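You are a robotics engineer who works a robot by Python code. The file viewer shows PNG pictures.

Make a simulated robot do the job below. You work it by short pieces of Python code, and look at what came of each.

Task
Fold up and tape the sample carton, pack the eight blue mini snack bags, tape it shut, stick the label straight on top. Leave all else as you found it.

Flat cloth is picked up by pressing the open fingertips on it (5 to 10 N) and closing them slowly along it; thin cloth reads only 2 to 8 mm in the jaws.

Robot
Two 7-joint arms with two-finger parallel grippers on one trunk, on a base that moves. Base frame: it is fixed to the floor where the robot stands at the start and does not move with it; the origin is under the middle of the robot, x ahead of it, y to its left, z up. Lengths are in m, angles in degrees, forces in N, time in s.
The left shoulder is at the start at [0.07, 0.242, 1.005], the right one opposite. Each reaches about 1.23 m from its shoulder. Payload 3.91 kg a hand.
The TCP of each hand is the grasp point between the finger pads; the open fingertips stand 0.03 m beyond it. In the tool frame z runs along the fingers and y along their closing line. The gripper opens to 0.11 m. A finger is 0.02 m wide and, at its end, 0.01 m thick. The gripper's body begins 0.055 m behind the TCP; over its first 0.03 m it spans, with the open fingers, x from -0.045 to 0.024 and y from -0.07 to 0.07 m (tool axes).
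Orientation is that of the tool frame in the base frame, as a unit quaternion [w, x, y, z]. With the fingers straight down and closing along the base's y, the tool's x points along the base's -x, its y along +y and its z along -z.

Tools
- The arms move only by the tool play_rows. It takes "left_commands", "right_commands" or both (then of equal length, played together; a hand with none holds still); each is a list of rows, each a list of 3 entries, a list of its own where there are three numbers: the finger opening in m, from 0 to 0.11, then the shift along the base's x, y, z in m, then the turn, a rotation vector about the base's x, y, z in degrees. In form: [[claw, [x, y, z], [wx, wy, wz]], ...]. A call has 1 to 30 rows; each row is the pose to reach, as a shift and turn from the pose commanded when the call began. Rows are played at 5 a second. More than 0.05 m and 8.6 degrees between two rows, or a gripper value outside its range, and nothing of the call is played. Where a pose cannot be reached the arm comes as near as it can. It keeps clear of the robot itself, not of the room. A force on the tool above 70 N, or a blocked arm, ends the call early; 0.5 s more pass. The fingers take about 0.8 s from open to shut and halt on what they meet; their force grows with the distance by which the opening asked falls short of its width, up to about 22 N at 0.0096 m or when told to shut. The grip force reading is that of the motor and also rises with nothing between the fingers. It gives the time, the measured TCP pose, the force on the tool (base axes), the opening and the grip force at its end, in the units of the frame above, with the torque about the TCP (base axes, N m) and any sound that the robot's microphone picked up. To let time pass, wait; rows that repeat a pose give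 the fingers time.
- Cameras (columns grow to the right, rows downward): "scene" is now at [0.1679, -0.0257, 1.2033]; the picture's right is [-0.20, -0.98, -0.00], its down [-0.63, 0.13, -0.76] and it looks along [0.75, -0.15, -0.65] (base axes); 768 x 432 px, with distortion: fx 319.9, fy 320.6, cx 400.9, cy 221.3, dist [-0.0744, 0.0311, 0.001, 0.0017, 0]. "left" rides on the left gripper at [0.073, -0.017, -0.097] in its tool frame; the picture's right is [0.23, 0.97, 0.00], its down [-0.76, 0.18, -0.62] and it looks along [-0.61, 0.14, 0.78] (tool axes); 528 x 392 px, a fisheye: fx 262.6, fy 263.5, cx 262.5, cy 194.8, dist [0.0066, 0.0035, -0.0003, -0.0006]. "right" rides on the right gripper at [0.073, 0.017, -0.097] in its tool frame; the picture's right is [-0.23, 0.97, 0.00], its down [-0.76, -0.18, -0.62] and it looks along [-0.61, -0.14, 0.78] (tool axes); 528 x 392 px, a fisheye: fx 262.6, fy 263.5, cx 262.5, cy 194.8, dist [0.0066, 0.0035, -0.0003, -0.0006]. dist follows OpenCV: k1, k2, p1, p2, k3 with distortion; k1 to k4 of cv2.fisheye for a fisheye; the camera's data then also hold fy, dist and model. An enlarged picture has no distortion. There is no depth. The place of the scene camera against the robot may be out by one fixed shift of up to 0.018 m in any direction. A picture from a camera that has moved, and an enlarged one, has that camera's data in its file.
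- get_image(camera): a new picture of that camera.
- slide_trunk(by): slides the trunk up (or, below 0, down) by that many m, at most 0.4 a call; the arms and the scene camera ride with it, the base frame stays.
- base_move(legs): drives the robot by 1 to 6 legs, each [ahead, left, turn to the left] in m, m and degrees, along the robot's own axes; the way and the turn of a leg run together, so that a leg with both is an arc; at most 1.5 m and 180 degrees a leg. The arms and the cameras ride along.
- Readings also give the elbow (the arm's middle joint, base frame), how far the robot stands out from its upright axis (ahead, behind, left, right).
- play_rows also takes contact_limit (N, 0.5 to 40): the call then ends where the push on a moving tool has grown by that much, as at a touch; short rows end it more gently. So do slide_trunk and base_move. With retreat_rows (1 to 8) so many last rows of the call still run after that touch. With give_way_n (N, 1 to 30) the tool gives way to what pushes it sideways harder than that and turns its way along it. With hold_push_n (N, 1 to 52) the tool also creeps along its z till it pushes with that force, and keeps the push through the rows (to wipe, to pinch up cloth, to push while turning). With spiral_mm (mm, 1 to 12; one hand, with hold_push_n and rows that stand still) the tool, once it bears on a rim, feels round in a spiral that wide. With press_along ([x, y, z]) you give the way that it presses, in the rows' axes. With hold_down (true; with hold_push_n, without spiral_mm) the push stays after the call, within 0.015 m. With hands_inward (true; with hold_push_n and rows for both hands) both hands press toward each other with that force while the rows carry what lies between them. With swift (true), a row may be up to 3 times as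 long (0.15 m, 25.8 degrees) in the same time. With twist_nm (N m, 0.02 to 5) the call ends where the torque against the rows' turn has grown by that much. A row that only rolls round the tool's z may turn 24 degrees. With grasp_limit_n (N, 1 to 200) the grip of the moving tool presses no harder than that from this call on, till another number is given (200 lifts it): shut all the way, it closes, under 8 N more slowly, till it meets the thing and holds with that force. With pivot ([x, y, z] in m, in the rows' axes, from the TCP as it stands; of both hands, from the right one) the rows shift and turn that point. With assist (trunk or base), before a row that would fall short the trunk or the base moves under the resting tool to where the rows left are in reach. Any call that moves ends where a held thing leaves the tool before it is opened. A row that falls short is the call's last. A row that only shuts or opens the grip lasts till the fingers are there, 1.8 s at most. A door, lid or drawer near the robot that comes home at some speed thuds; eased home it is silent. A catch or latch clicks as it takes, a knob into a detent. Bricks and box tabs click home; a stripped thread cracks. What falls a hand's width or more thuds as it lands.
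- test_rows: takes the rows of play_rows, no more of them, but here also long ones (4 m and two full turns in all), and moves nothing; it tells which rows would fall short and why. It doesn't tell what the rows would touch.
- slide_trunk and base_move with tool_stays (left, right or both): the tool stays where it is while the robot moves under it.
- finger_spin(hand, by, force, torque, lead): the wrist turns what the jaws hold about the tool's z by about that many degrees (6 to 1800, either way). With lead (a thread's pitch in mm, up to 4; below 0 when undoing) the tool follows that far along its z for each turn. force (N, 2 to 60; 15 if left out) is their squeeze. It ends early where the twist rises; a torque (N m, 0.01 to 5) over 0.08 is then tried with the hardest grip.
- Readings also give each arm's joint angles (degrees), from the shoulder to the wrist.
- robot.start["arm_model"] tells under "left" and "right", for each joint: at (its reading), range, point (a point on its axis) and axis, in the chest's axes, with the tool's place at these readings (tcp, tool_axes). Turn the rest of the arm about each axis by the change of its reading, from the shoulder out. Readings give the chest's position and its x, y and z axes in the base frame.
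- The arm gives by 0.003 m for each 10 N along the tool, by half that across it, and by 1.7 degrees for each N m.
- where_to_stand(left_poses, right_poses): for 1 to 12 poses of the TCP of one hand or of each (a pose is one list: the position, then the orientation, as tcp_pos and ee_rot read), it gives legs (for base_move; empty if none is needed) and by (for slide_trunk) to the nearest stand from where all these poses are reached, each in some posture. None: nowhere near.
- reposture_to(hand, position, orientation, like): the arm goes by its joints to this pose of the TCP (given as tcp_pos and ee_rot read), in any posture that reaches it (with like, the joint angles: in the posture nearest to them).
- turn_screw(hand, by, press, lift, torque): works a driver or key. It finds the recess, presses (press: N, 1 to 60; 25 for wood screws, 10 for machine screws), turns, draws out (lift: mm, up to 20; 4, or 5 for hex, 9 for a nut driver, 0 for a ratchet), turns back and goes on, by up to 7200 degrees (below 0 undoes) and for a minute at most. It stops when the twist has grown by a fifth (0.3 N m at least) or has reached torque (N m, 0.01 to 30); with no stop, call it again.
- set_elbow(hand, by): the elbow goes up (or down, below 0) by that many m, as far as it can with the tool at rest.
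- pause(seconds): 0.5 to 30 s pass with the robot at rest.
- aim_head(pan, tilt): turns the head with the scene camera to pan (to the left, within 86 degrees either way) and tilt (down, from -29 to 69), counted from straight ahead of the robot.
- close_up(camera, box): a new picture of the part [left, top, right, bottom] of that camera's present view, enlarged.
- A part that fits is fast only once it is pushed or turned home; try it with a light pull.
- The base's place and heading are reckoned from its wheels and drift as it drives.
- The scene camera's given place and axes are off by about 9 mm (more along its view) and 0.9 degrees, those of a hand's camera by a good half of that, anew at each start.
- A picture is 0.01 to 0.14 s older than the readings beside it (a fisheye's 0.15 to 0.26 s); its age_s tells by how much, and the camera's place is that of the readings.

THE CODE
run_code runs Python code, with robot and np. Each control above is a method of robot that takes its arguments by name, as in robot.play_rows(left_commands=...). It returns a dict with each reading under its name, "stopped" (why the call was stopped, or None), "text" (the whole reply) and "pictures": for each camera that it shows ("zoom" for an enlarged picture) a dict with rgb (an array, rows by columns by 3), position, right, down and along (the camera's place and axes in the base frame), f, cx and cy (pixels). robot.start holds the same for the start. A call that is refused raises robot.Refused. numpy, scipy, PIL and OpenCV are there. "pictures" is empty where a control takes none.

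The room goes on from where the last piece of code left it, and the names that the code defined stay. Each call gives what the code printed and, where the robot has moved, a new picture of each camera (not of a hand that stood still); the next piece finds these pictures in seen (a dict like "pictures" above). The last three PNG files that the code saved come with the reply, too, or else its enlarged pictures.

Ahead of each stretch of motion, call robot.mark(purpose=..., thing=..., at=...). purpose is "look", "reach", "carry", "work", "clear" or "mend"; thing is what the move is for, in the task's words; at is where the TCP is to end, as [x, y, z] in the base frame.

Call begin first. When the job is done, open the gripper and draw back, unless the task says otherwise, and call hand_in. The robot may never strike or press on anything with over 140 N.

Request:
begin()

```text
The code runs in /workdir/runs/start0.
t: 0.0
left_tcp_pos: [0.8323, 0.1014, 0.946]
left_ee_rot: [0.0, -0.001, 1.0, 0.001]
left_wrist_force: [0.3, 0.2, 0.2]
left_wrist_torque: [-0.01, 0.01, 0.01]
left_finger_gap: 0.1099
left_gripper_force: 0.1
left_joint angles: [79.3, 28.4, -59.1, 92.0, 80.1, -115.4, 58.6]
left_elbow: [0.5591, 0.4709, 0.9337]
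right_tcp_pos: [0.6987, -0.5834, 0.8909]
right_ee_rot: [-0.001, 0.0, 1.0, 0.0]
right_wrist_force: [0.7, 0.6, 0.6]
right_wrist_torque: [0.01, 0.03, -0.01]
right_finger_gap: 0.1101
right_gripper_force: 0.0
right_joint angles: [48.8, 67.3, -27.6, 102.4, 79.0, -115.1, 24.2]
right_elbow: [0.2597, -0.7341, 0.8806]
trunk travel left (down, up): [-0.45, 0.49]
robot x, y, heading: [0.0025, -0.0034, -0.1]
stands out: [0.896, 0.27, 0.567, 0.83]
chest position: [0.0088, -0.0039, 1.0042]
chest axes: [[1.0, 0.0, -0.0095], [0.0, 1.0, 0.0029], [0.0095, -0.0029, 1.0]]
head pan, tilt: [-11.8, 39.8]
at 0 s; pictures: scene, right, left
```

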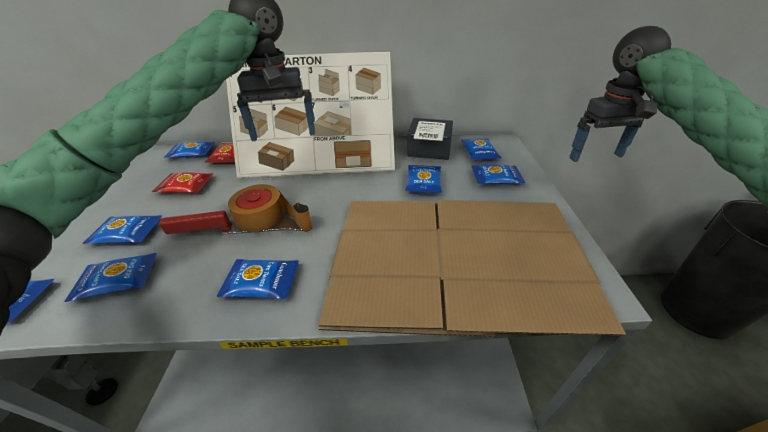

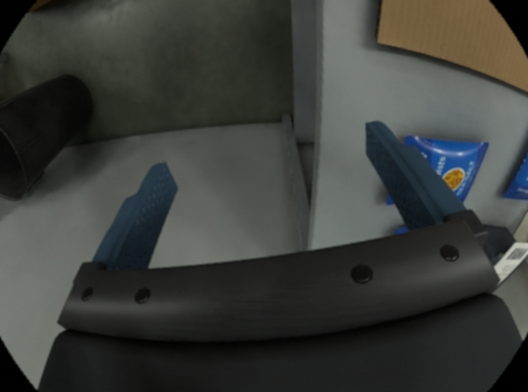

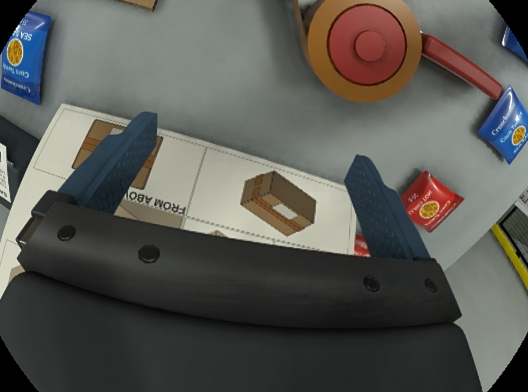

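```python
from PIL import Image
import cv2
print(robot.start.keys())
print(robot.start['text'])
for k,v in robot.start['pictures'].items():
    print(k,{a:b for a,b in v.items() if a!='rgb'})
print(robot.start['arm_model'])
r=robot.close_up(camera='scene',box=[215,40,415,190]); Image.fromarray(r['pictures']['zoom']['rgb']).save('a.png')
print({a:b for a,b in r['pictures']['zoom'].items() if a!='rgb'}, r['pictures']['zoom']['rgb'].shape)
r=robot.close_up(camera='scene',box=[150,160,330,260]); Image.fromarray(r['pictures']['zoom']['rgb']).save('b.png')
r=robot.close_up(camera='scene',box=[390,100,540,210]); Image.fromarray(r['pictures']['zoom']['rgb']).save('c.png')
```

```text
dict_keys(['stopped', 'text', 't', 'left_tcp_pos', 'left_ee_rot', 'left_wrist_force', 'left_wrist_torque', 'left_finger_gap', 'left_gripper_force', 'left_joint angles', 'left_elbow', 'right_tcp_pos', 'right_ee_rot', 'right_wrist_force', 'right_wrist_torque', 'right_finger_gap', 'right_gripper_force', 'right_joint angles', 'right_elbow', 'trunk travel left (down, up)', 'robot x, y, heading', 'stands out', 'chest position', 'chest axes', 'head pan, tilt', 'pictures', 'arm_model'])
t: 0.0
left_tcp_pos: [0.8323, 0.1014, 0.946]
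left_ee_rot: [0.0, -0.001, 1.0, 0.001]
left_wrist_force: [0.3, 0.2, 0.2]
left_wrist_torque: [-0.01, 0.01, 0.01]
left_finger_gap: 0.1099
left_gripper_force: 0.1
left_joint angles: [79.3, 28.4, -59.1, 92.0, 80.1, -115.4, 58.6]
left_elbow: [0.5591, 0.4709, 0.9337]
right_tcp_pos: [0.6987, -0.5834, 0.8909]
right_ee_rot: [-0.001, 0.0, 1.0, 0.0]
right_wrist_force: [0.7, 0.6, 0.6]
right_wrist_torque: [0.01, 0.03, -0.01]
right_finger_gap: 0.1101
right_gripper_force: 0.0
right_joint angles: [48.8, 67.3, -27.6, 102.4, 79.0, -115.1, 24.2]
right_elbow: [0.2597, -0.7341, 0.8806]
trunk travel left (down, up): [-0.45, 0.49]
robot x, y, heading: [0.0025, -0.0034, -0.1]
stands out: [0.896, 0.27, 0.567, 0.83]
chest position: [0.0088, -0.0039, 1.0042]
chest axes: [[1.0, 0.0, -0.0095], [0.0, 1.0, 0.0029], [0.0095, -0.0029, 1.0]]
head pan, tilt: [-11.8, 39.8]
scene {'position': array([ 0.1679, -0.0257,  1.2033]), 'right': array([-2.038e-01, -9.790e-01, -9.000e-04]), 'down': array([-0.6341,  0.1327, -0.7618]), 'along': array([ 0.7459, -0.1547, -0.6479]), 'f': 319.9, 'cx': 400.9, 'cy': 221.3, 'fy': 320.6, 'dist': array([-0.0744,  0.0311,  0.001 ,  0.0017,  0.    ]), 'model': 'radial', 'age_s': 0.082}
right {'position': array([ 0.6267, -0.5668,  0.9874]), 'right': array([2.280e-01, 9.736e-01, 7.000e-04]), 'down': array([ 0.7625, -0.1791,  0.6217]), 'along': array([ 0.6055, -0.1412, -0.7832]), 'f': 262.6, 'cx': 262.5, 'cy': 194.8, 'fy': 263.5, 'dist': array([ 0.0066,  0.0035, -0.0003, -0.0006]), 'model': 'fisheye', 'age_s': 0.199}
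left {'position': array([0.7585, 0.0836, 1.0432]), 'right': array([-0.2272,  0.9738,  0.0019]), 'down': array([0.7625, 0.1767, 0.6224]), 'along': array([ 0.6058,  0.1429, -0.7827]), 'f': 262.6, 'cx': 262.5, 'cy': 194.8, 'fy': 263.5, 'dist': array([ 0.0066,  0.0035, -0.0003, -0.0006]), 'model': 'fisheye', 'age_s': 0.184}
{'left': {'at': [79.31, 28.41, -59.06, 91.96, 80.08, -115.45, 58.62], 'range': [[-66.0, 170.0], [-23.0, 147.0], [-147.0, 147.0], [2.0, 144.0], [-164.0, 164.0], [-115.0, 115.0], [-172.0, 172.0]], 'point': [[0.0604, 0.1588, 0.0009], [0.0604, 0.2454, 0.0006], [0.2009, 0.3225, -0.0248], [0.547, 0.4745, -0.0677], [0.6536, 0.3683, -0.0024], [0.8105, 0.1073, 0.1474], [0.8115, 0.1071, 0.0925]], 'axis': [[0.0, -1.0, 0.0029], [0.1762, 0.0029, 0.9844], [-0.8658, -0.4753, 0.1563], [0.0897, -0.4549, -0.886], [-0.4623, 0.769, -0.4415], [-0.8535, -0.5209, -0.0134], [-0.0183, 0.0043, 0.9998]], 'slides': [False, False, False, False, False, False, False], 'tcp': [0.814, 0.1065, -0.0425], 'tool_axes': [[-0.9998, -0.0001, -0.0183], [-0.0001, 1.0, -0.0043], [0.0183, -0.0043, -0.9998]]}, 'right': {'at': [48.77, 67.25, -27.59, 102.36, 78.98, -115.15, 24.19], 'range': [[-66.0, 170.0], [-23.0, 147.0], [-147.0, 147.0], [2.0, 144.0], [-164.0, 164.0], [-115.0, 115.0], [-172.0, 172.0]], 'point': [[0.0604, -0.1529, 0.0018], [0.0604, -0.2396, 0.002], [0.108, -0.3893, -0.0384], [0.2525, -0.732, -0.1183], [0.4009, -0.7044, -0.0543], [0.6786, -0.5775, 0.0942], [0.6796, -0.5778, 0.0392]], 'axis': [[0.0, -1.0, 0.0029], [-0.6519, -0.0022, -0.7583], [0.2932, -0.9229, -0.2494], [-0.3179, -0.3402, 0.885], [0.8179, 0.3737, 0.4374], [0.4099, -0.912, 0.0126], [0.0178, -0.0058, -0.9998]], 'slides': [False, False, False, False, False, False, False], 'tcp': [0.682, -0.5786, -0.0958], 'tool_axes': [[-0.9998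, -0.0003, -0.0178], [-0.0002, 1.0, -0.0058], [0.0178, -0.0058, -0.9998]]}}
{'position': array([ 0.1679, -0.0257,  1.2033]), 'right': array([-2.038e-01, -9.790e-01, -9.000e-04]), 'down': array([-0.6341,  0.1327, -0.7618]), 'along': array([ 0.7459, -0.1547, -0.6479]), 'f': 883.8, 'cx': 632.5, 'cy': 521.5, 'age_s': 0.082} (435, 768, 3)
at 0 s; pictures: a.png, b.png, c.png
```

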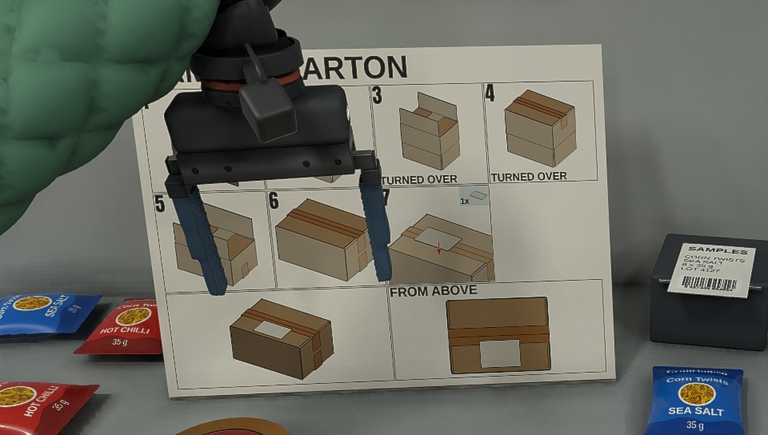

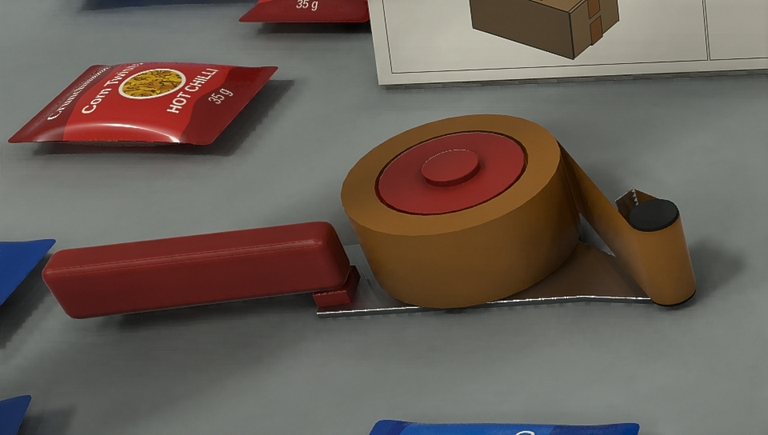

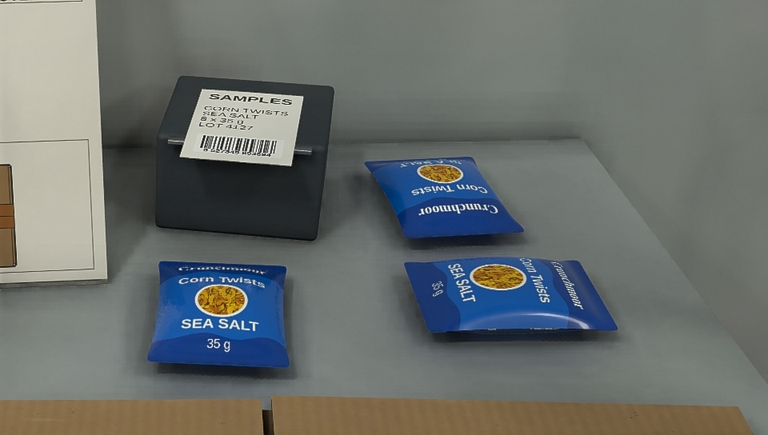

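```python
def cu(cam,box,name):
    r=robot.close_up(camera=cam,box=box); p=r['pictures']['zoom']; Image.fromarray(p['rgb']).save(name); return p
p1=cu('scene',[300,60,400,135],'a.png')
p2=cu('scene',[225,95,345,180],'b.png')
p3=cu('scene',[300,115,400,180],'c.png')
```

```text
at 0 s; pictures: a.png, b.png, c.png
```

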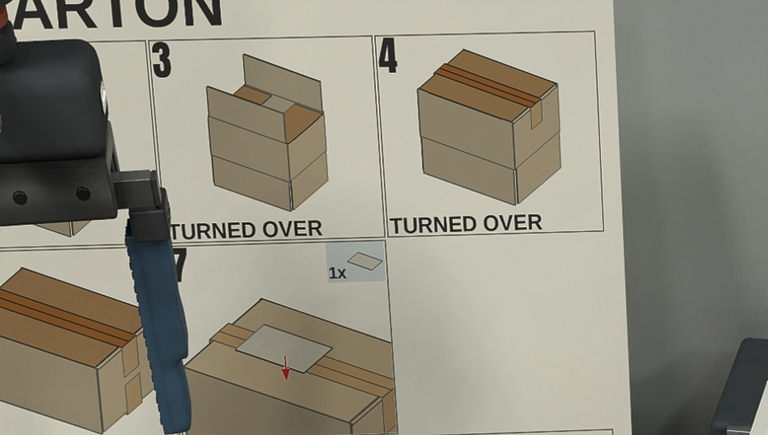

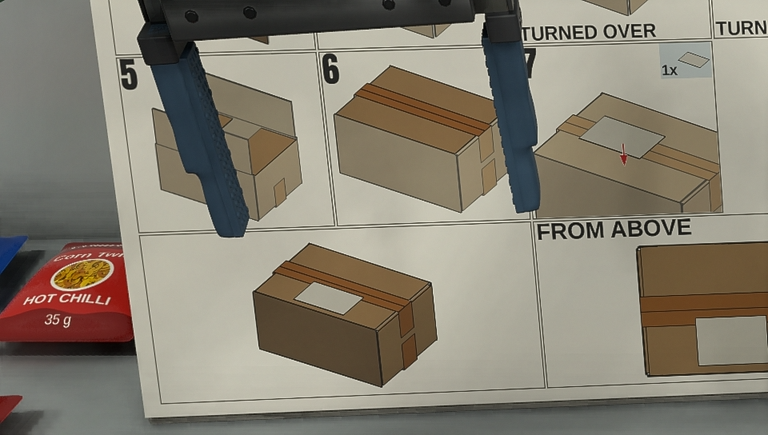

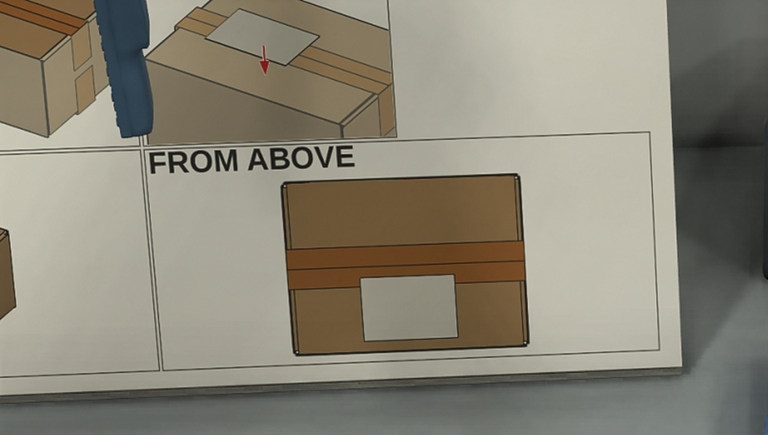

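```python
p1=cu('scene',[300,180,660,360],'a.png')
p2=cu('scene',[260,180,330,245],'b.png')
p3=cu('left',[260,0,528,170],'c.png')
```

```text
at 0 s; pictures: a.png, b.png, c.png
```

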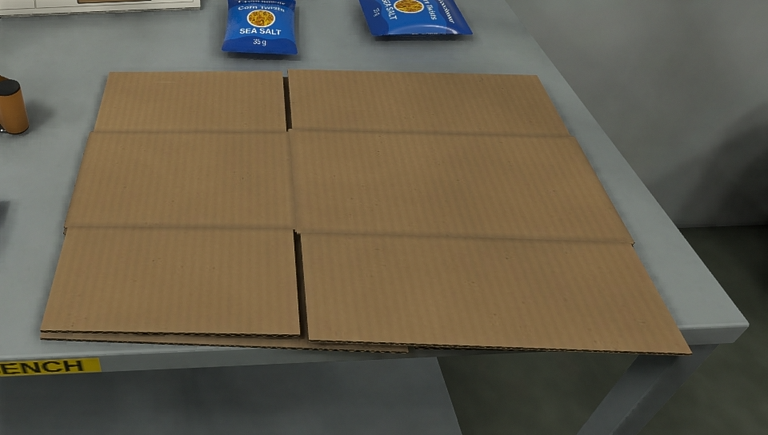

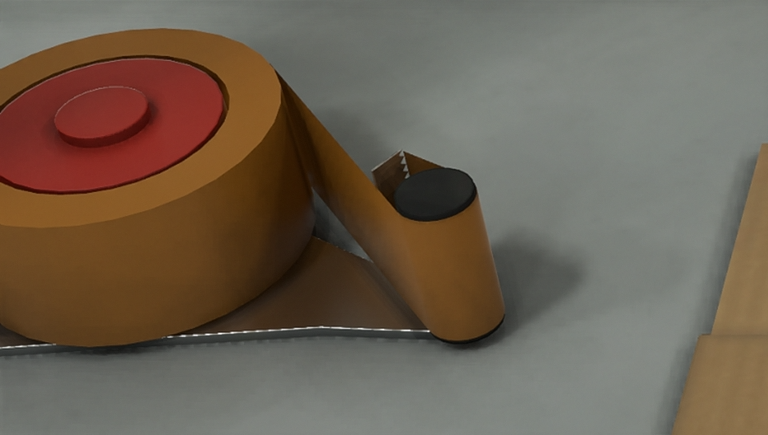

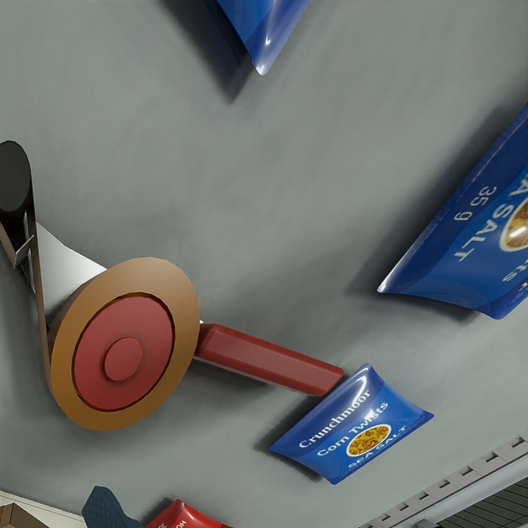

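```python
from scipy.spatial.transform import Rotation as Rot
np.set_printoptions(precision=4,suppress=True,linewidth=160)
def ray(p,u,v):
    fx=p['f']; fy=p.get('fy',fx); K=np.array([[fx,0,p['cx']],[0,fy,p['cy']],[0,0,1.]])
    pt=np.array([[[u,v]]],float)
    m=p.get('model')
    if m=='fisheye':
        xd=(u-p['cx'])/fx; yd=(v-p['cy'])/fy; td=np.hypot(xd,yd); k=p['dist']; th=td
        for i in range(20):
            th=td/(1+k[0]*th**2+k[1]*th**4+k[2]*th**6+k[3]*th**8)
        s=np.sin(th)/max(td,1e-9); d=np.array([xd*s,yd*s,np.cos(th)])
    elif m=='radial':
        x,y=cv2.undistortPointsIter(pt,K,np.array(p['dist'],float),None,None,(3,50,1e-9))[0,0]; d=np.array([x,y,1])
    else:
        d=np.array([(u-p['cx'])/fx,(v-p['cy'])/fy,1])
    w=d[0]*np.array(p['right'])+d[1]*np.array(p['down'])+d[2]*np.array(p['along'])
    return np.array(p['position'],float), w/np.linalg.norm(w)
def onz(p,u,v,z):
    o,d=ray(p,u,v); return o+d*(z-o[2])/d[2]
def onplane(p,u,v,p0,n):
    o,d=ray(p,u,v); n=np.array(n,float); return o+d*((np.array(p0)-o)@n)/(d@n)
def tri(*obs):
    A=np.zeros((3,3)); b=np.zeros(3); rs=[]
    for p,u,v in obs:
        o,d=ray(p,u,v); M=np.eye(3)-np.outer(d,d); A+=M; b+=M@o; rs.append((o,M))
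    x=np.linalg.solve(A,b); return x,[round(float(np.linalg.norm(M@(x-o))),4) for o,M in rs]
def proj(p,X):
    X=np.array(X,float)-p['position']; c=np.array([X@p['right'],X@p['down'],X@p['along']])
    fx=p['f']; fy=p.get('fy',fx); m=p.get('model')
    if m=='fisheye':
        r=np.hypot(c[0],c[1]); th=np.arctan2(r,c[2]); k=p['dist']; td=th*(1+k[0]*th**2+k[1]*th**4+k[2]*th**6+k[3]*th**8)
        return np.array([p['cx']+fx*td*c[0]/r,p['cy']+fy*td*c[1]/r])
    x,y=c[0]/c[2],c[1]/c[2]
    if m=='radial':
        k1,k2,p1,p2,k3=p['dist']; r2=x*x+y*y; s=1+k1*r2+k2*r2*r2+k3*r2**3
        x,y=x*s+2*p1*x*y+p2*(r2+2*x*x), y*s+p1*(r2+2*y*y)+2*p2*x*y
    return np.array([p['cx']+fx*x,p['cy']+fy*y])
S0=robot.start['pictures']['scene']; L0=robot.start['pictures']['left']; R0=robot.start['pictures']['right']
Zc=p1; Zg=p2; ZL=p3
print({a:b for a,b in ZL.items() if a!='rgb'})
pa=cu('left',[260,0,460,120],'a.png')
pb=cu('right',[330,0,528,220],'b.png')
pc=cu('left',[0,0,200,220],'c.png')
```

```text
{'position': array([0.7585, 0.0836, 1.0432]), 'right': array([-0.2272,  0.9738,  0.0019]), 'down': array([0.7625, 0.1767, 0.6224]), 'along': array([ 0.6058,  0.1429, -0.7827]), 'f': 244.9, 'cx': 2.7, 'cy': 524.9, 'age_s': 0.184}
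at 0 s; pictures: a.png, b.png, c.png
```

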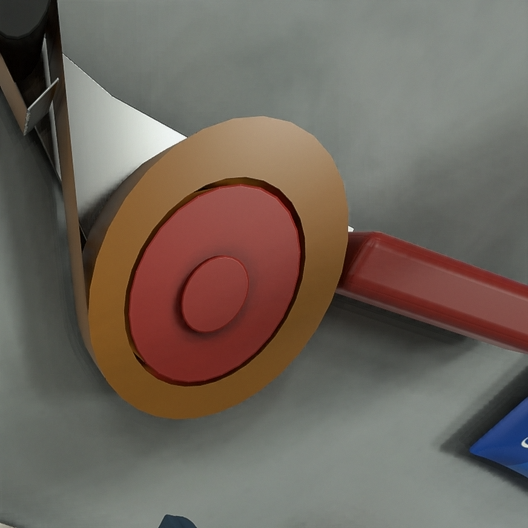

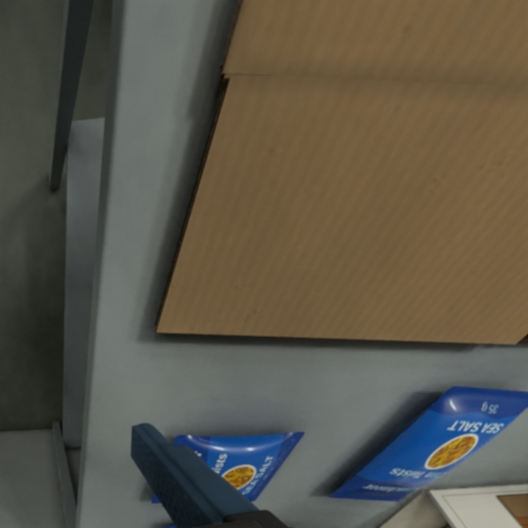

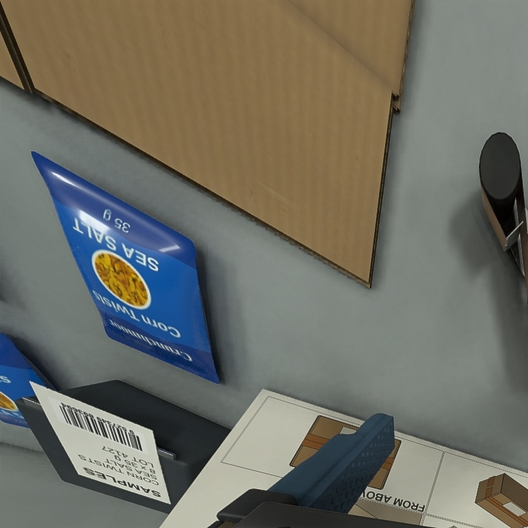

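```python
print('far left',tri((pc,371,287),(Zc,109,72)))
print('far right',tri((pb,157,333),(Zc,536,75)))
print('far right notch',tri((pb,226,75),(Zc,571,137)))
print('far left notch',tri((pc,393,92),(Zc,94,131)))
print('slot',tri((pc,33,92),(Zc,283,71)), tri((pb,518,344),(Zc,288,70)))
print('roller top',tri((pc,499,168),(Zg,435,193)))
print('hub',tri((pa,215,293),(Zg,100,113)))
for z in (0.72,0.73,0.74,0.75):
  print(z)
  for n,(u,v) in dict(FL=(109,72),FR=(536,75),NR=(691,352),NL=(41,331),slotF=(286,71),slotN=(304,337),cFL=(94,131),cNL=(66,228),cFR=(571,137),cNR=(633,243),tabNR=(748,324),tabN=(0,358)).items():
    print('  ',n,onz(Zc,u,v,z))
```

```text
far left (array([ 0.7679, -0.0306,  0.7622]), [0.0021, 0.0021])
far right (array([ 0.6578, -0.481 ,  0.7742]), [0.0038, 0.0038])
far right notch (array([ 0.5592, -0.4572,  0.7742]), [0.0022, 0.0022])
far left notch (array([ 0.6667, -0.0068,  0.7671]), [0.0029, 0.0029])
slot (array([ 0.7193, -0.2191,  0.7731]), [0.0015, 0.0015]) (array([ 0.7229, -0.2218,  0.7786]), [0.0075, 0.0075])
roller top (array([0.6933, 0.0686, 0.8143]), [0.0032, 0.0032])
hub (array([0.7542, 0.1726, 0.8178]), [0.0046, 0.0046])
0.72
   FL [ 0.8269 -0.0331  0.72  ]
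   FR [ 0.7148 -0.5392  0.72  ]
   NR [ 0.3613 -0.4525  0.72  ]
   NL [0.4854 0.0516 0.72  ]
   slotF [ 0.7846 -0.245   0.72  ]
   slotN [ 0.4365 -0.1564  0.72  ]
   cFL [ 0.7222 -0.0077  0.72  ]
   cNL [0.5903 0.0275 0.72  ]
   cFR [ 0.6065 -0.513   0.72  ]
   cNR [ 0.466 -0.481  0.72 ]
   tabNR [ 0.3733 -0.5168  0.72  ]
   tabN [0.4679 0.0834 0.72  ]
0.73
   FL [ 0.8133 -0.033   0.73  ]
   FR [ 0.7034 -0.5285  0.73  ]
   NR [ 0.3573 -0.4437  0.73  ]
   NL [0.4788 0.05   0.73  ]
   slotF [ 0.7719 -0.2405  0.73  ]
   slotN [ 0.4309 -0.1537  0.73  ]
   cFL [ 0.7107 -0.0081  0.73  ]
   cNL [0.5815 0.0264 0.73  ]
   cFR [ 0.5974 -0.5029  0.73  ]
   cNR [ 0.4598 -0.4716  0.73  ]
   tabNR [ 0.369  -0.5067  0.73  ]
   tabN [0.4617 0.0811 0.73  ]
0.74
   FL [ 0.7997 -0.0328  0.74  ]
   FR [ 0.6921 -0.5179  0.74  ]
   NR [ 0.3533 -0.4349  0.74  ]
   NL [0.4723 0.0484 0.74  ]
   slotF [ 0.7591 -0.2359  0.74  ]
   slotN [ 0.4254 -0.151   0.74  ]
   cFL [ 0.6992 -0.0084  0.74  ]
   cNL [0.5728 0.0253 0.74  ]
   cFR [ 0.5883 -0.4928  0.74  ]
   cNR [ 0.4537 -0.4622  0.74  ]
   tabNR [ 0.3648 -0.4965  0.74  ]
   tabN [0.4555 0.0789 0.74  ]
0.75
   FL [ 0.786  -0.0327  0.75  ]
   FR [ 0.6808 -0.5073  0.75  ]
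   NR [ 0.3493 -0.426   0.75  ]
   NL [0.4657 0.0468 0.75  ]
   slotF [ 0.7464 -0.2314  0.75  ]
   slotN [ 0.4198 -0.1483  0.75  ]
   cFL [ 0.6878 -0.0088  0.75  ]
   cNL [0.5641 0.0242 0.75  ]
   cFR [ 0.5793 -0.4827  0.75  ]
   cNR [ 0.4475 -0.4528  0.75  ]
   tabNR [ 0.3605 -0.4863  0.75  ]
   tabN [0.4493 0.0766 0.75  ]
at 0 s; pictures: none, as the robot has not moved
```

```python
for z in (0.77,):
  P={}
  for n,(u,v) in dict(FL=(109,72),FR=(536,75),NR=(691,352),NL=(41,331),slotF=(286,71),slotN=(304,337),cFL=(94,131),cNL=(66,228),cFR=(571,137),cNR=(633,243),sF=(289,130),sN=(297,231),tabNR=(748,324),tabN=(0,358)).items():
    P[n]=onz(Zc,u,v,z); print('  ',n,P[n])
d=lambda a,b: round(float(np.linalg.norm(P[a]-P[b])),4)
print(d('FL','FR'),d('NL','NR'),d('FL','NL'),d('FR','NR'),'H',d('cFL','cNL'),d('cFR','cNR'),d('sF','sN'),'W',d('cFL','sF'),d('cNL','sN'),'L',d('sF','cFR'),d('sN','cNR'),'flap',d('FL','cFL'),d('NL','cNL'),d('FR','cFR'),d('NR','cNR'))
robot.mark(purpose='look',thing='bench and snack bags',at=[0.8323,0.1014,0.946])
r=robot.aim_head(pan=25,tilt=42)
print(r['text'])
```

```text
FL [ 0.7588 -0.0323  0.77  ]
   FR [ 0.6582 -0.486   0.77  ]
   NR [ 0.3413 -0.4084  0.77  ]
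   NL [0.4526 0.0436 0.77  ]
   slotF [ 0.7208 -0.2223  0.77  ]
   slotN [ 0.4087 -0.1429  0.77  ]
   cFL [ 0.6648 -0.0096  0.77  ]
   cNL [0.5466 0.022  0.77  ]
   cFR [ 0.5611 -0.4626  0.77  ]
   cNR [ 0.4352 -0.4339  0.77  ]
   sF [ 0.627  -0.1974  0.77  ]
   sN [ 0.5037 -0.1672  0.77  ]
   tabNR [ 0.352 -0.466  0.77 ]
   tabN [0.4368 0.0721 0.77  ]
0.4647 0.4654 0.3155 0.3263 H 0.1224 0.1292 0.1269 W 0.1917 0.1941 L 0.2732 0.2753 flap 0.0967 0.0965 0.0999 0.0973
t: 1.4
left_tcp_pos: [0.8326, 0.1015, 0.9462]
left_ee_rot: [-0.001, -0.001, 1.0, 0.002]
left_wrist_force: [0.9, -0.8, 0.3]
left_wrist_torque: [-0.02, 0.0, -0.02]
left_finger_gap: 0.1099
left_gripper_force: 0.0
left_joint angles: [79.3, 28.4, -59.1, 91.9, 80.1, -115.5, 58.6]
left_elbow: [0.5591, 0.4709, 0.9337]
right_tcp_pos: [0.6989, -0.5834, 0.891]
right_ee_rot: [-0.001, 0.0, 1.0, 0.0]
right_wrist_force: [0.4, -1.1, 0.2]
right_wrist_torque: [0.01, -0.05, -0.05]
right_finger_gap: 0.1101
right_gripper_force: 0.0
right_joint angles: [48.8, 67.2, -27.6, 102.3, 79.0, -115.2, 24.2]
right_elbow: [0.2619, -0.7336, 0.8811]
trunk travel left (down, up): [-0.45, 0.49]
robot x, y, heading: [0.0025, -0.0034, -0.1]
stands out: [0.897, 0.27, 0.566, 0.829]
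chest position: [0.0088, -0.0039, 1.0042]
chest axes: [[1.0, 0.0, -0.0095], [0.0, 1.0, 0.0029], [0.0095, -0.0029, 1.0]]
head pan, tilt: [24.9, 42.0]
at 1 s; pictures: scene
```

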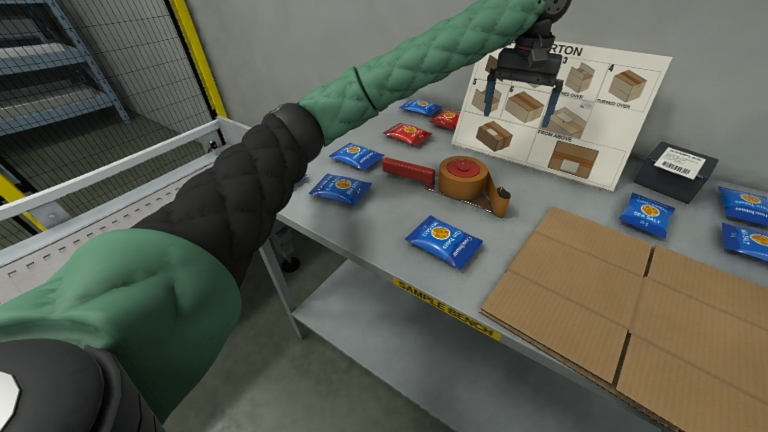

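```python
S1=seen['scene']
g1=cu('scene',[370,140,520,230],'g1.png')
g1b=cu('scene',[280,90,480,220],'g1b.png')
robot.mark(purpose='look',thing='flat carton',at=[0.6987,-0.5834,0.8909])
r=robot.aim_head(pan=-22,tilt=48)
S2=r['pictures']['scene'] if r['pictures'] else robot.get_image(camera='scene')['pictures']['scene']
def boxat(p,X,w,ar=768/432):
    u,v=proj(p,X); return [int(u-w/2),int(v-w/2/ar),int(u+w/2),int(v+w/2/ar)]
e1=cu('scene',boxat(S2,[0.45,0.0,0.77],128),'a.png')
e2=cu('scene',boxat(S2,[0.40,-0.19,0.77],128),'b.png')
e3=cu('scene',boxat(S2,[0.37,-0.39,0.77],128),'c.png')
```

```text
at 3 s; pictures: scene, a.png, b.png, c.png
```

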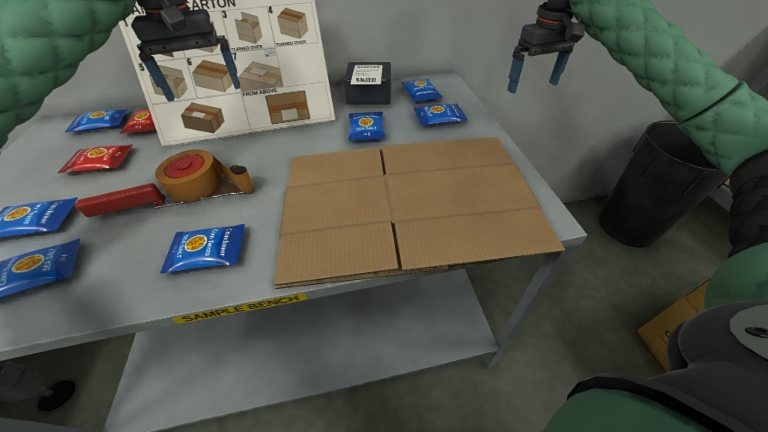

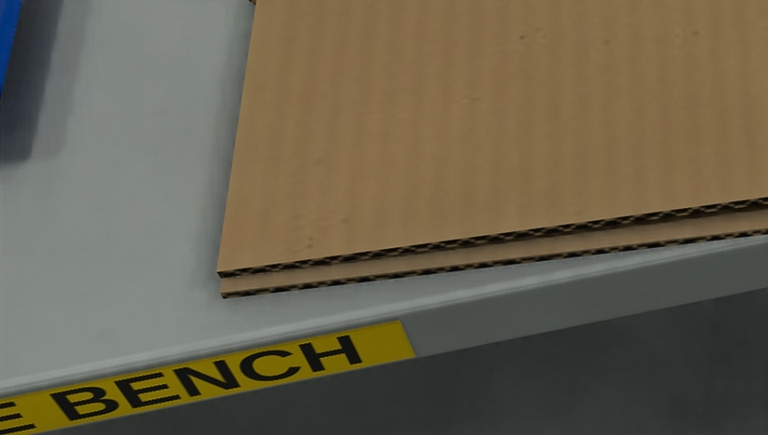

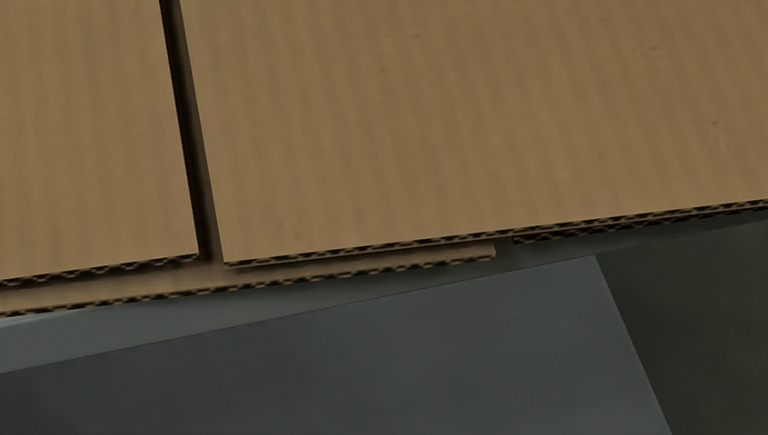

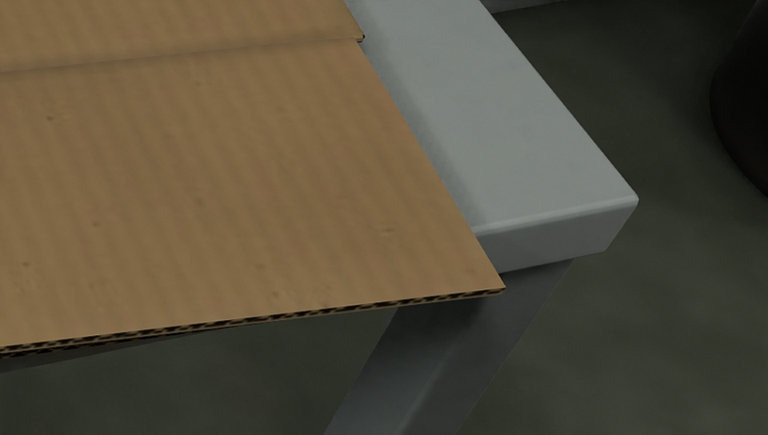

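```python
TZ=0.76
print('table',[onz(S0,u,v,TZ) for u,v in [(651,321),(0,351),(300,337),(505,135),(155,140)]])
bags0=dict(b1=(190,150),r1=(222,153),r2=(184,182),b2=(124,230),b3=(113,276),b4=(25,298),b5=(260,279),b6=(423,179),b7=(481,149),b8=(497,174))
for n,(u,v) in bags0.items(): print(n,onz(S0,u,v,TZ+0.02))
print('card',onz(S0,237,177,TZ),onz(S0,394,170,TZ),'disp',onz(S0,408,156,TZ),onz(S0,449,159,TZ))
AM=robot.start['arm_model']
def fk(side,q,chest=None,full=False):
    m=AM[side]; R=np.eye(3); t=np.zeros(3); pts=[]; axs=[]
    for i in range(7):
        p=np.array(m['point'][i]); a=np.array(m['axis'][i]); a=a/np.linalg.norm(a)
        pts.append(R@p+t); axs.append(R@a)
        Ri=Rot.from_rotvec(a*np.radians(q[i]-m['at'][i])).as_matrix()
        t=t+R@(p-Ri@p); R=R@Ri
    P=R@np.array(m['tcp'])+t; T=R@np.array(m['tool_axes']).T
    return (P,T,np.array(pts),np.array(axs)) if full else (P,T)
for s in ('left','right'):
    P,T,pts,axs=fk(s,AM[s]['at'],full=True)
    print(s,P,np.linalg.norm(pts[3]-pts[1]),np.linalg.norm(pts[5]-pts[3]),np.linalg.norm(P-pts[5]))
    P,T,pts,axs=fk(s,[0,0,0,2,0,0,0],full=True); print(P,T,pts,axs,sep='\n')
e1=cu('scene',boxat(S2,[0.73,0.15,0.79],150),'a.png')
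e2=cu('scene',boxat(S2,[0.60,0.0,0.77],128),'b.png')
e3=cu('scene',boxat(S2,[0.92,-0.24,0.82],100),'c.png')
```

```text
table [array([ 0.355 , -0.4742,  0.76  ]), array([0.5111, 0.514 , 0.76  ]), array([0.4447, 0.0739, 0.76  ]), array([ 1.025, -0.542,  0.76 ]), array([1.2406, 0.5674, 0.76  ])]
b1 [1.0934 0.4078 0.78  ]
r1 [1.0507 0.3082 0.78  ]
r2 [0.9136 0.3707 0.78  ]
b2 [0.7465 0.4407 0.78  ]
b3 [0.6146 0.4034 0.78  ]
b4 [0.5928 0.5231 0.78  ]
b5 [0.556  0.1403 0.78  ]
b6 [ 0.7988 -0.2113  0.78  ]
b7 [ 0.9155 -0.4105  0.78  ]
b8 [ 0.7841 -0.3981  0.78  ]
card [0.9421 0.2532 0.76  ] [ 0.8864 -0.1562  0.76  ] disp [ 0.9524 -0.209   0.76  ] [ 0.9127 -0.3172  0.76  ]
left [ 0.814   0.1065 -0.0425] 0.5421542769360027 0.5005358129045313 0.18993393588298013
[ 0.0962  0.2417 -1.2299]
[[-0.999  -0.0001  0.0445]
 [-0.0001  1.     -0.003 ]
 [-0.0445 -0.003  -0.999 ]]
[[ 0.0604  0.1588  0.0009]
 [ 0.0604  0.2454  0.0006]
 [ 0.0619  0.2449 -0.1616]
 [ 0.1026  0.2439 -0.5399]
 [ 0.0727  0.2434 -0.7011]
 [ 0.0877  0.2423 -1.0402]
 [ 0.0901  0.2422 -1.095 ]]
[[ 0.     -1.      0.0029]
 [ 1.      0.0001  0.0095]
 [-0.0095  0.0029  1.    ]
 [ 0.0001 -1.      0.003 ]
 [-0.0445  0.0031  0.999 ]
 [ 0.0001 -1.      0.003 ]
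 [-0.0446  0.003   0.999 ]]
right [ 0.682  -0.5786 -0.0958] 0.5420629668221211 0.500587365002354 0.19003360229180524
[ 0.0963 -0.2432 -1.2286]
[[-0.999   0.0001  0.0446]
 [-0.      1.     -0.0029]
 [-0.0446 -0.0029 -0.999 ]]
[[ 0.0604 -0.1529  0.0018]
 [ 0.0604 -0.2396  0.002 ]
 [ 0.062  -0.2401 -0.1602]
 [ 0.1027 -0.2411 -0.5384]
 [ 0.0727 -0.2417 -0.6996]
 [ 0.0878 -0.2426 -1.0388]
 [ 0.0903 -0.2427 -1.0937]]
[[ 0.     -1.      0.0029]
 [-1.     -0.     -0.0095]
 [ 0.0095 -0.0029 -1.    ]
 [-0.     -1.      0.0029]
 [ 0.0445 -0.0028 -0.999 ]
 [-0.0001 -1.      0.0029]
 [ 0.0446 -0.0029 -0.999 ]]
at 3 s; pictures: a.png, b.png, c.png
```

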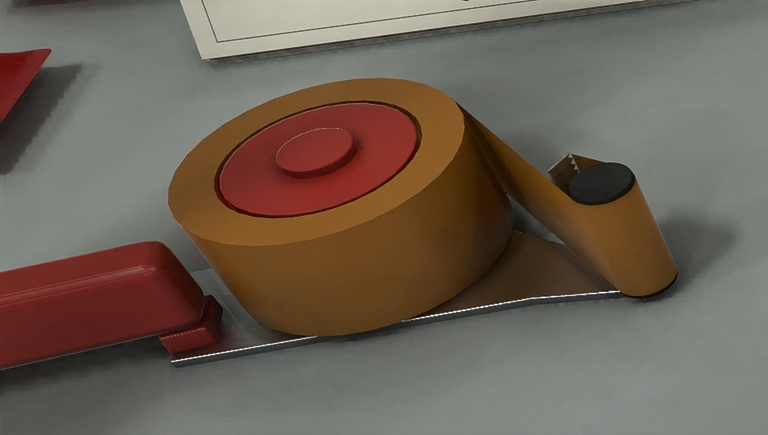

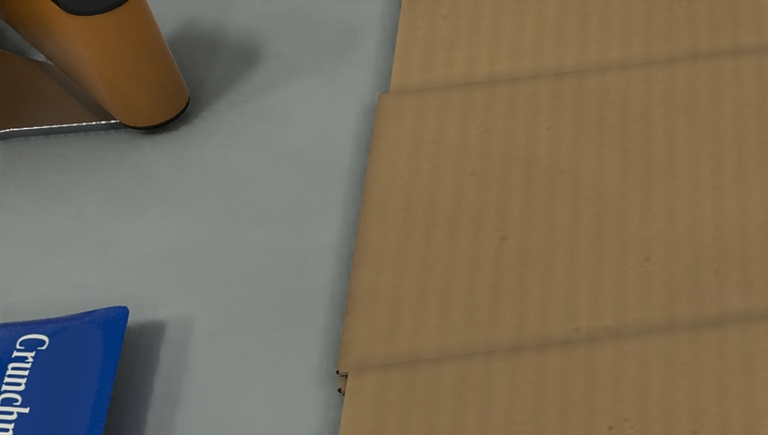

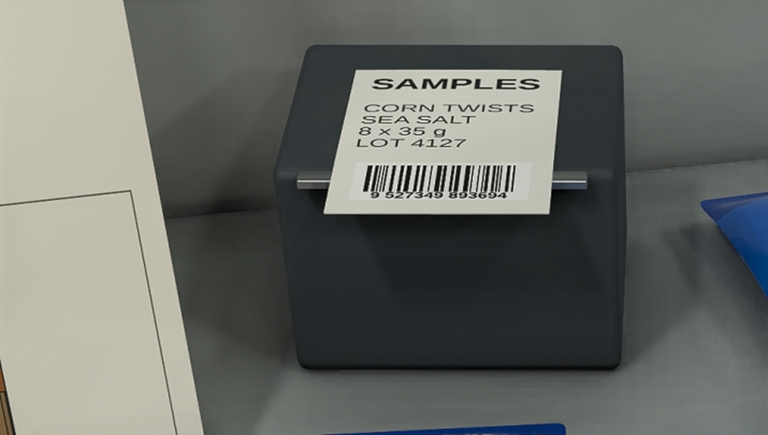

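```python
def qR(q): return Rot.from_quat([q[1],q[2],q[3],q[0]]).as_matrix()
def Rq(R):
    x,y,z,w=Rot.from_matrix(R).as_quat(); return [float(w),float(x),float(y),float(z)]
ST=r
def tips(st,s):
    P=np.array(st[s+'_tcp_pos']); R=qR(st[s+'_ee_rot']); g=st[s+'_finger_gap']/2
    return [P+R@np.array([dx,sg*(g+dy),0.03]) for sg in(1,-1) for dx in(-.01,.01) for dy in (0,0.01)]
def draw(p,pts,name,col=(255,0,0),lines=None):
    im=p['rgb'].copy()
    for X in pts:
        u,v=proj(p,X); cv2.circle(im,(int(round(u)),int(round(v))),2,col,-1)
    for a,b in (lines or []):
        q=[proj(p,np.array(a)+(np.array(b)-np.array(a))*t) for t in np.linspace(0,1,9)]
        cv2.polylines(im,[np.round(np.array(q)).astype(np.int32)],False,(0,255,0),1)
    Image.fromarray(im).save(name)
cl=cu('scene',boxat(S2,np.array(ST['left_tcp_pos'])+[0,0,0.02],150),'a.png'); draw(cl,tips(ST,'left'),'a.png')
cr=cu('scene',boxat(S2,np.array(ST['right_tcp_pos'])+[0,0,0.02],150),'b.png'); draw(cr,tips(ST,'right'),'b.png')
hl=cu('left',[40,60,450,300],'c.png'); draw(hl,tips(ST,'left'),'c.png')
print([proj(cl,x) for x in tips(ST,'left')]); print([proj(cr,x) for x in tips(ST,'right')])
```

```text
[array([297.3653, 368.211 ]), array([267.812 , 372.7742]), array([292.3558, 391.5231]), array([262.134 , 396.2912]), array([605.8353, 320.581 ]), array([632.499, 316.464]), array([607.458 , 341.8095]), array([634.6653, 337.517 ])]
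[array([237.865 , 344.4288]), array([219.8561, 348.1352]), array([263.3449, 362.994 ]), array([245.1079, 366.833 ]), array([428.0618, 305.285 ]), array([444.6351, 301.8741]), array([455.8118, 322.4783]), array([472.5709, 318.9504])]
at 3 s; pictures: a.png, b.png, c.png
```

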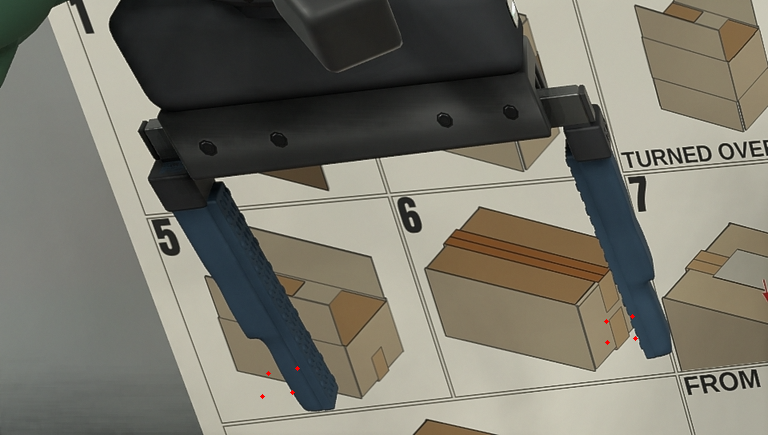

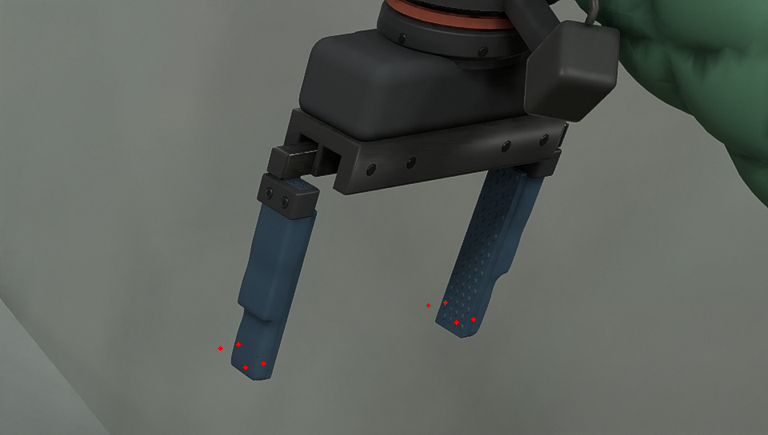

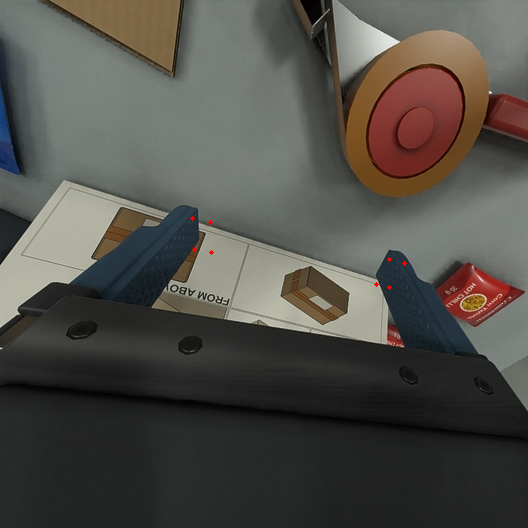

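```python
def cu2(cam,boxes,name):
    ps=[robot.close_up(camera=cam,box=b)['pictures']['zoom'] for b in boxes]
    Image.fromarray(np.hstack([p['rgb'] for p in ps])).save(name); return ps
hl1,hl2=cu2('left',[[100,90,190,180],[320,130,410,220]],'a.png')
hr1,hr2=cu2('right',[[110,140,200,230],[340,100,430,190]],'b.png')
for p,s in ((hl1,'left'),(hl2,'left'),(hr1,'right'),(hr2,'right')):
    print(p['rgb'].shape,p['f'],[np.round(proj(p,x)).tolist() for x in tips(ST,s)])
hrF=cu('right',[40,80,500,330],'c.png')
```

```text
(528, 528, 3) 1115.9 [[1203.0, 550.0], [1267.0, 563.0], [1267.0, 434.0], [1335.0, 449.0], [418.0, 399.0], [338.0, 384.0], [417.0, 256.0], [330.0, 238.0]]
(528, 528, 3) 1259.9 [[125.0, 355.0], [197.0, 369.0], [196.0, 224.0], [274.0, 240.0], [-762.0, 184.0], [-852.0, 167.0], [-763.0, 22.0], [-861.0, 2.0]]
(528, 528, 3) 1249.7 [[1319.0, 118.0], [1409.0, 100.0], [1320.0, -46.0], [1419.0, -67.0], [428.0, 293.0], [355.0, 307.0], [356.0, 161.0], [278.0, 177.0]]
(528, 528, 3) 1113.6 [[96.0, 340.0], [176.0, 324.0], [97.0, 195.0], [185.0, 176.0], [-698.0, 496.0], [-762.0, 509.0], [-762.0, 379.0], [-831.0, 393.0]]
at 3 s; pictures: a.png, b.png, c.png
```

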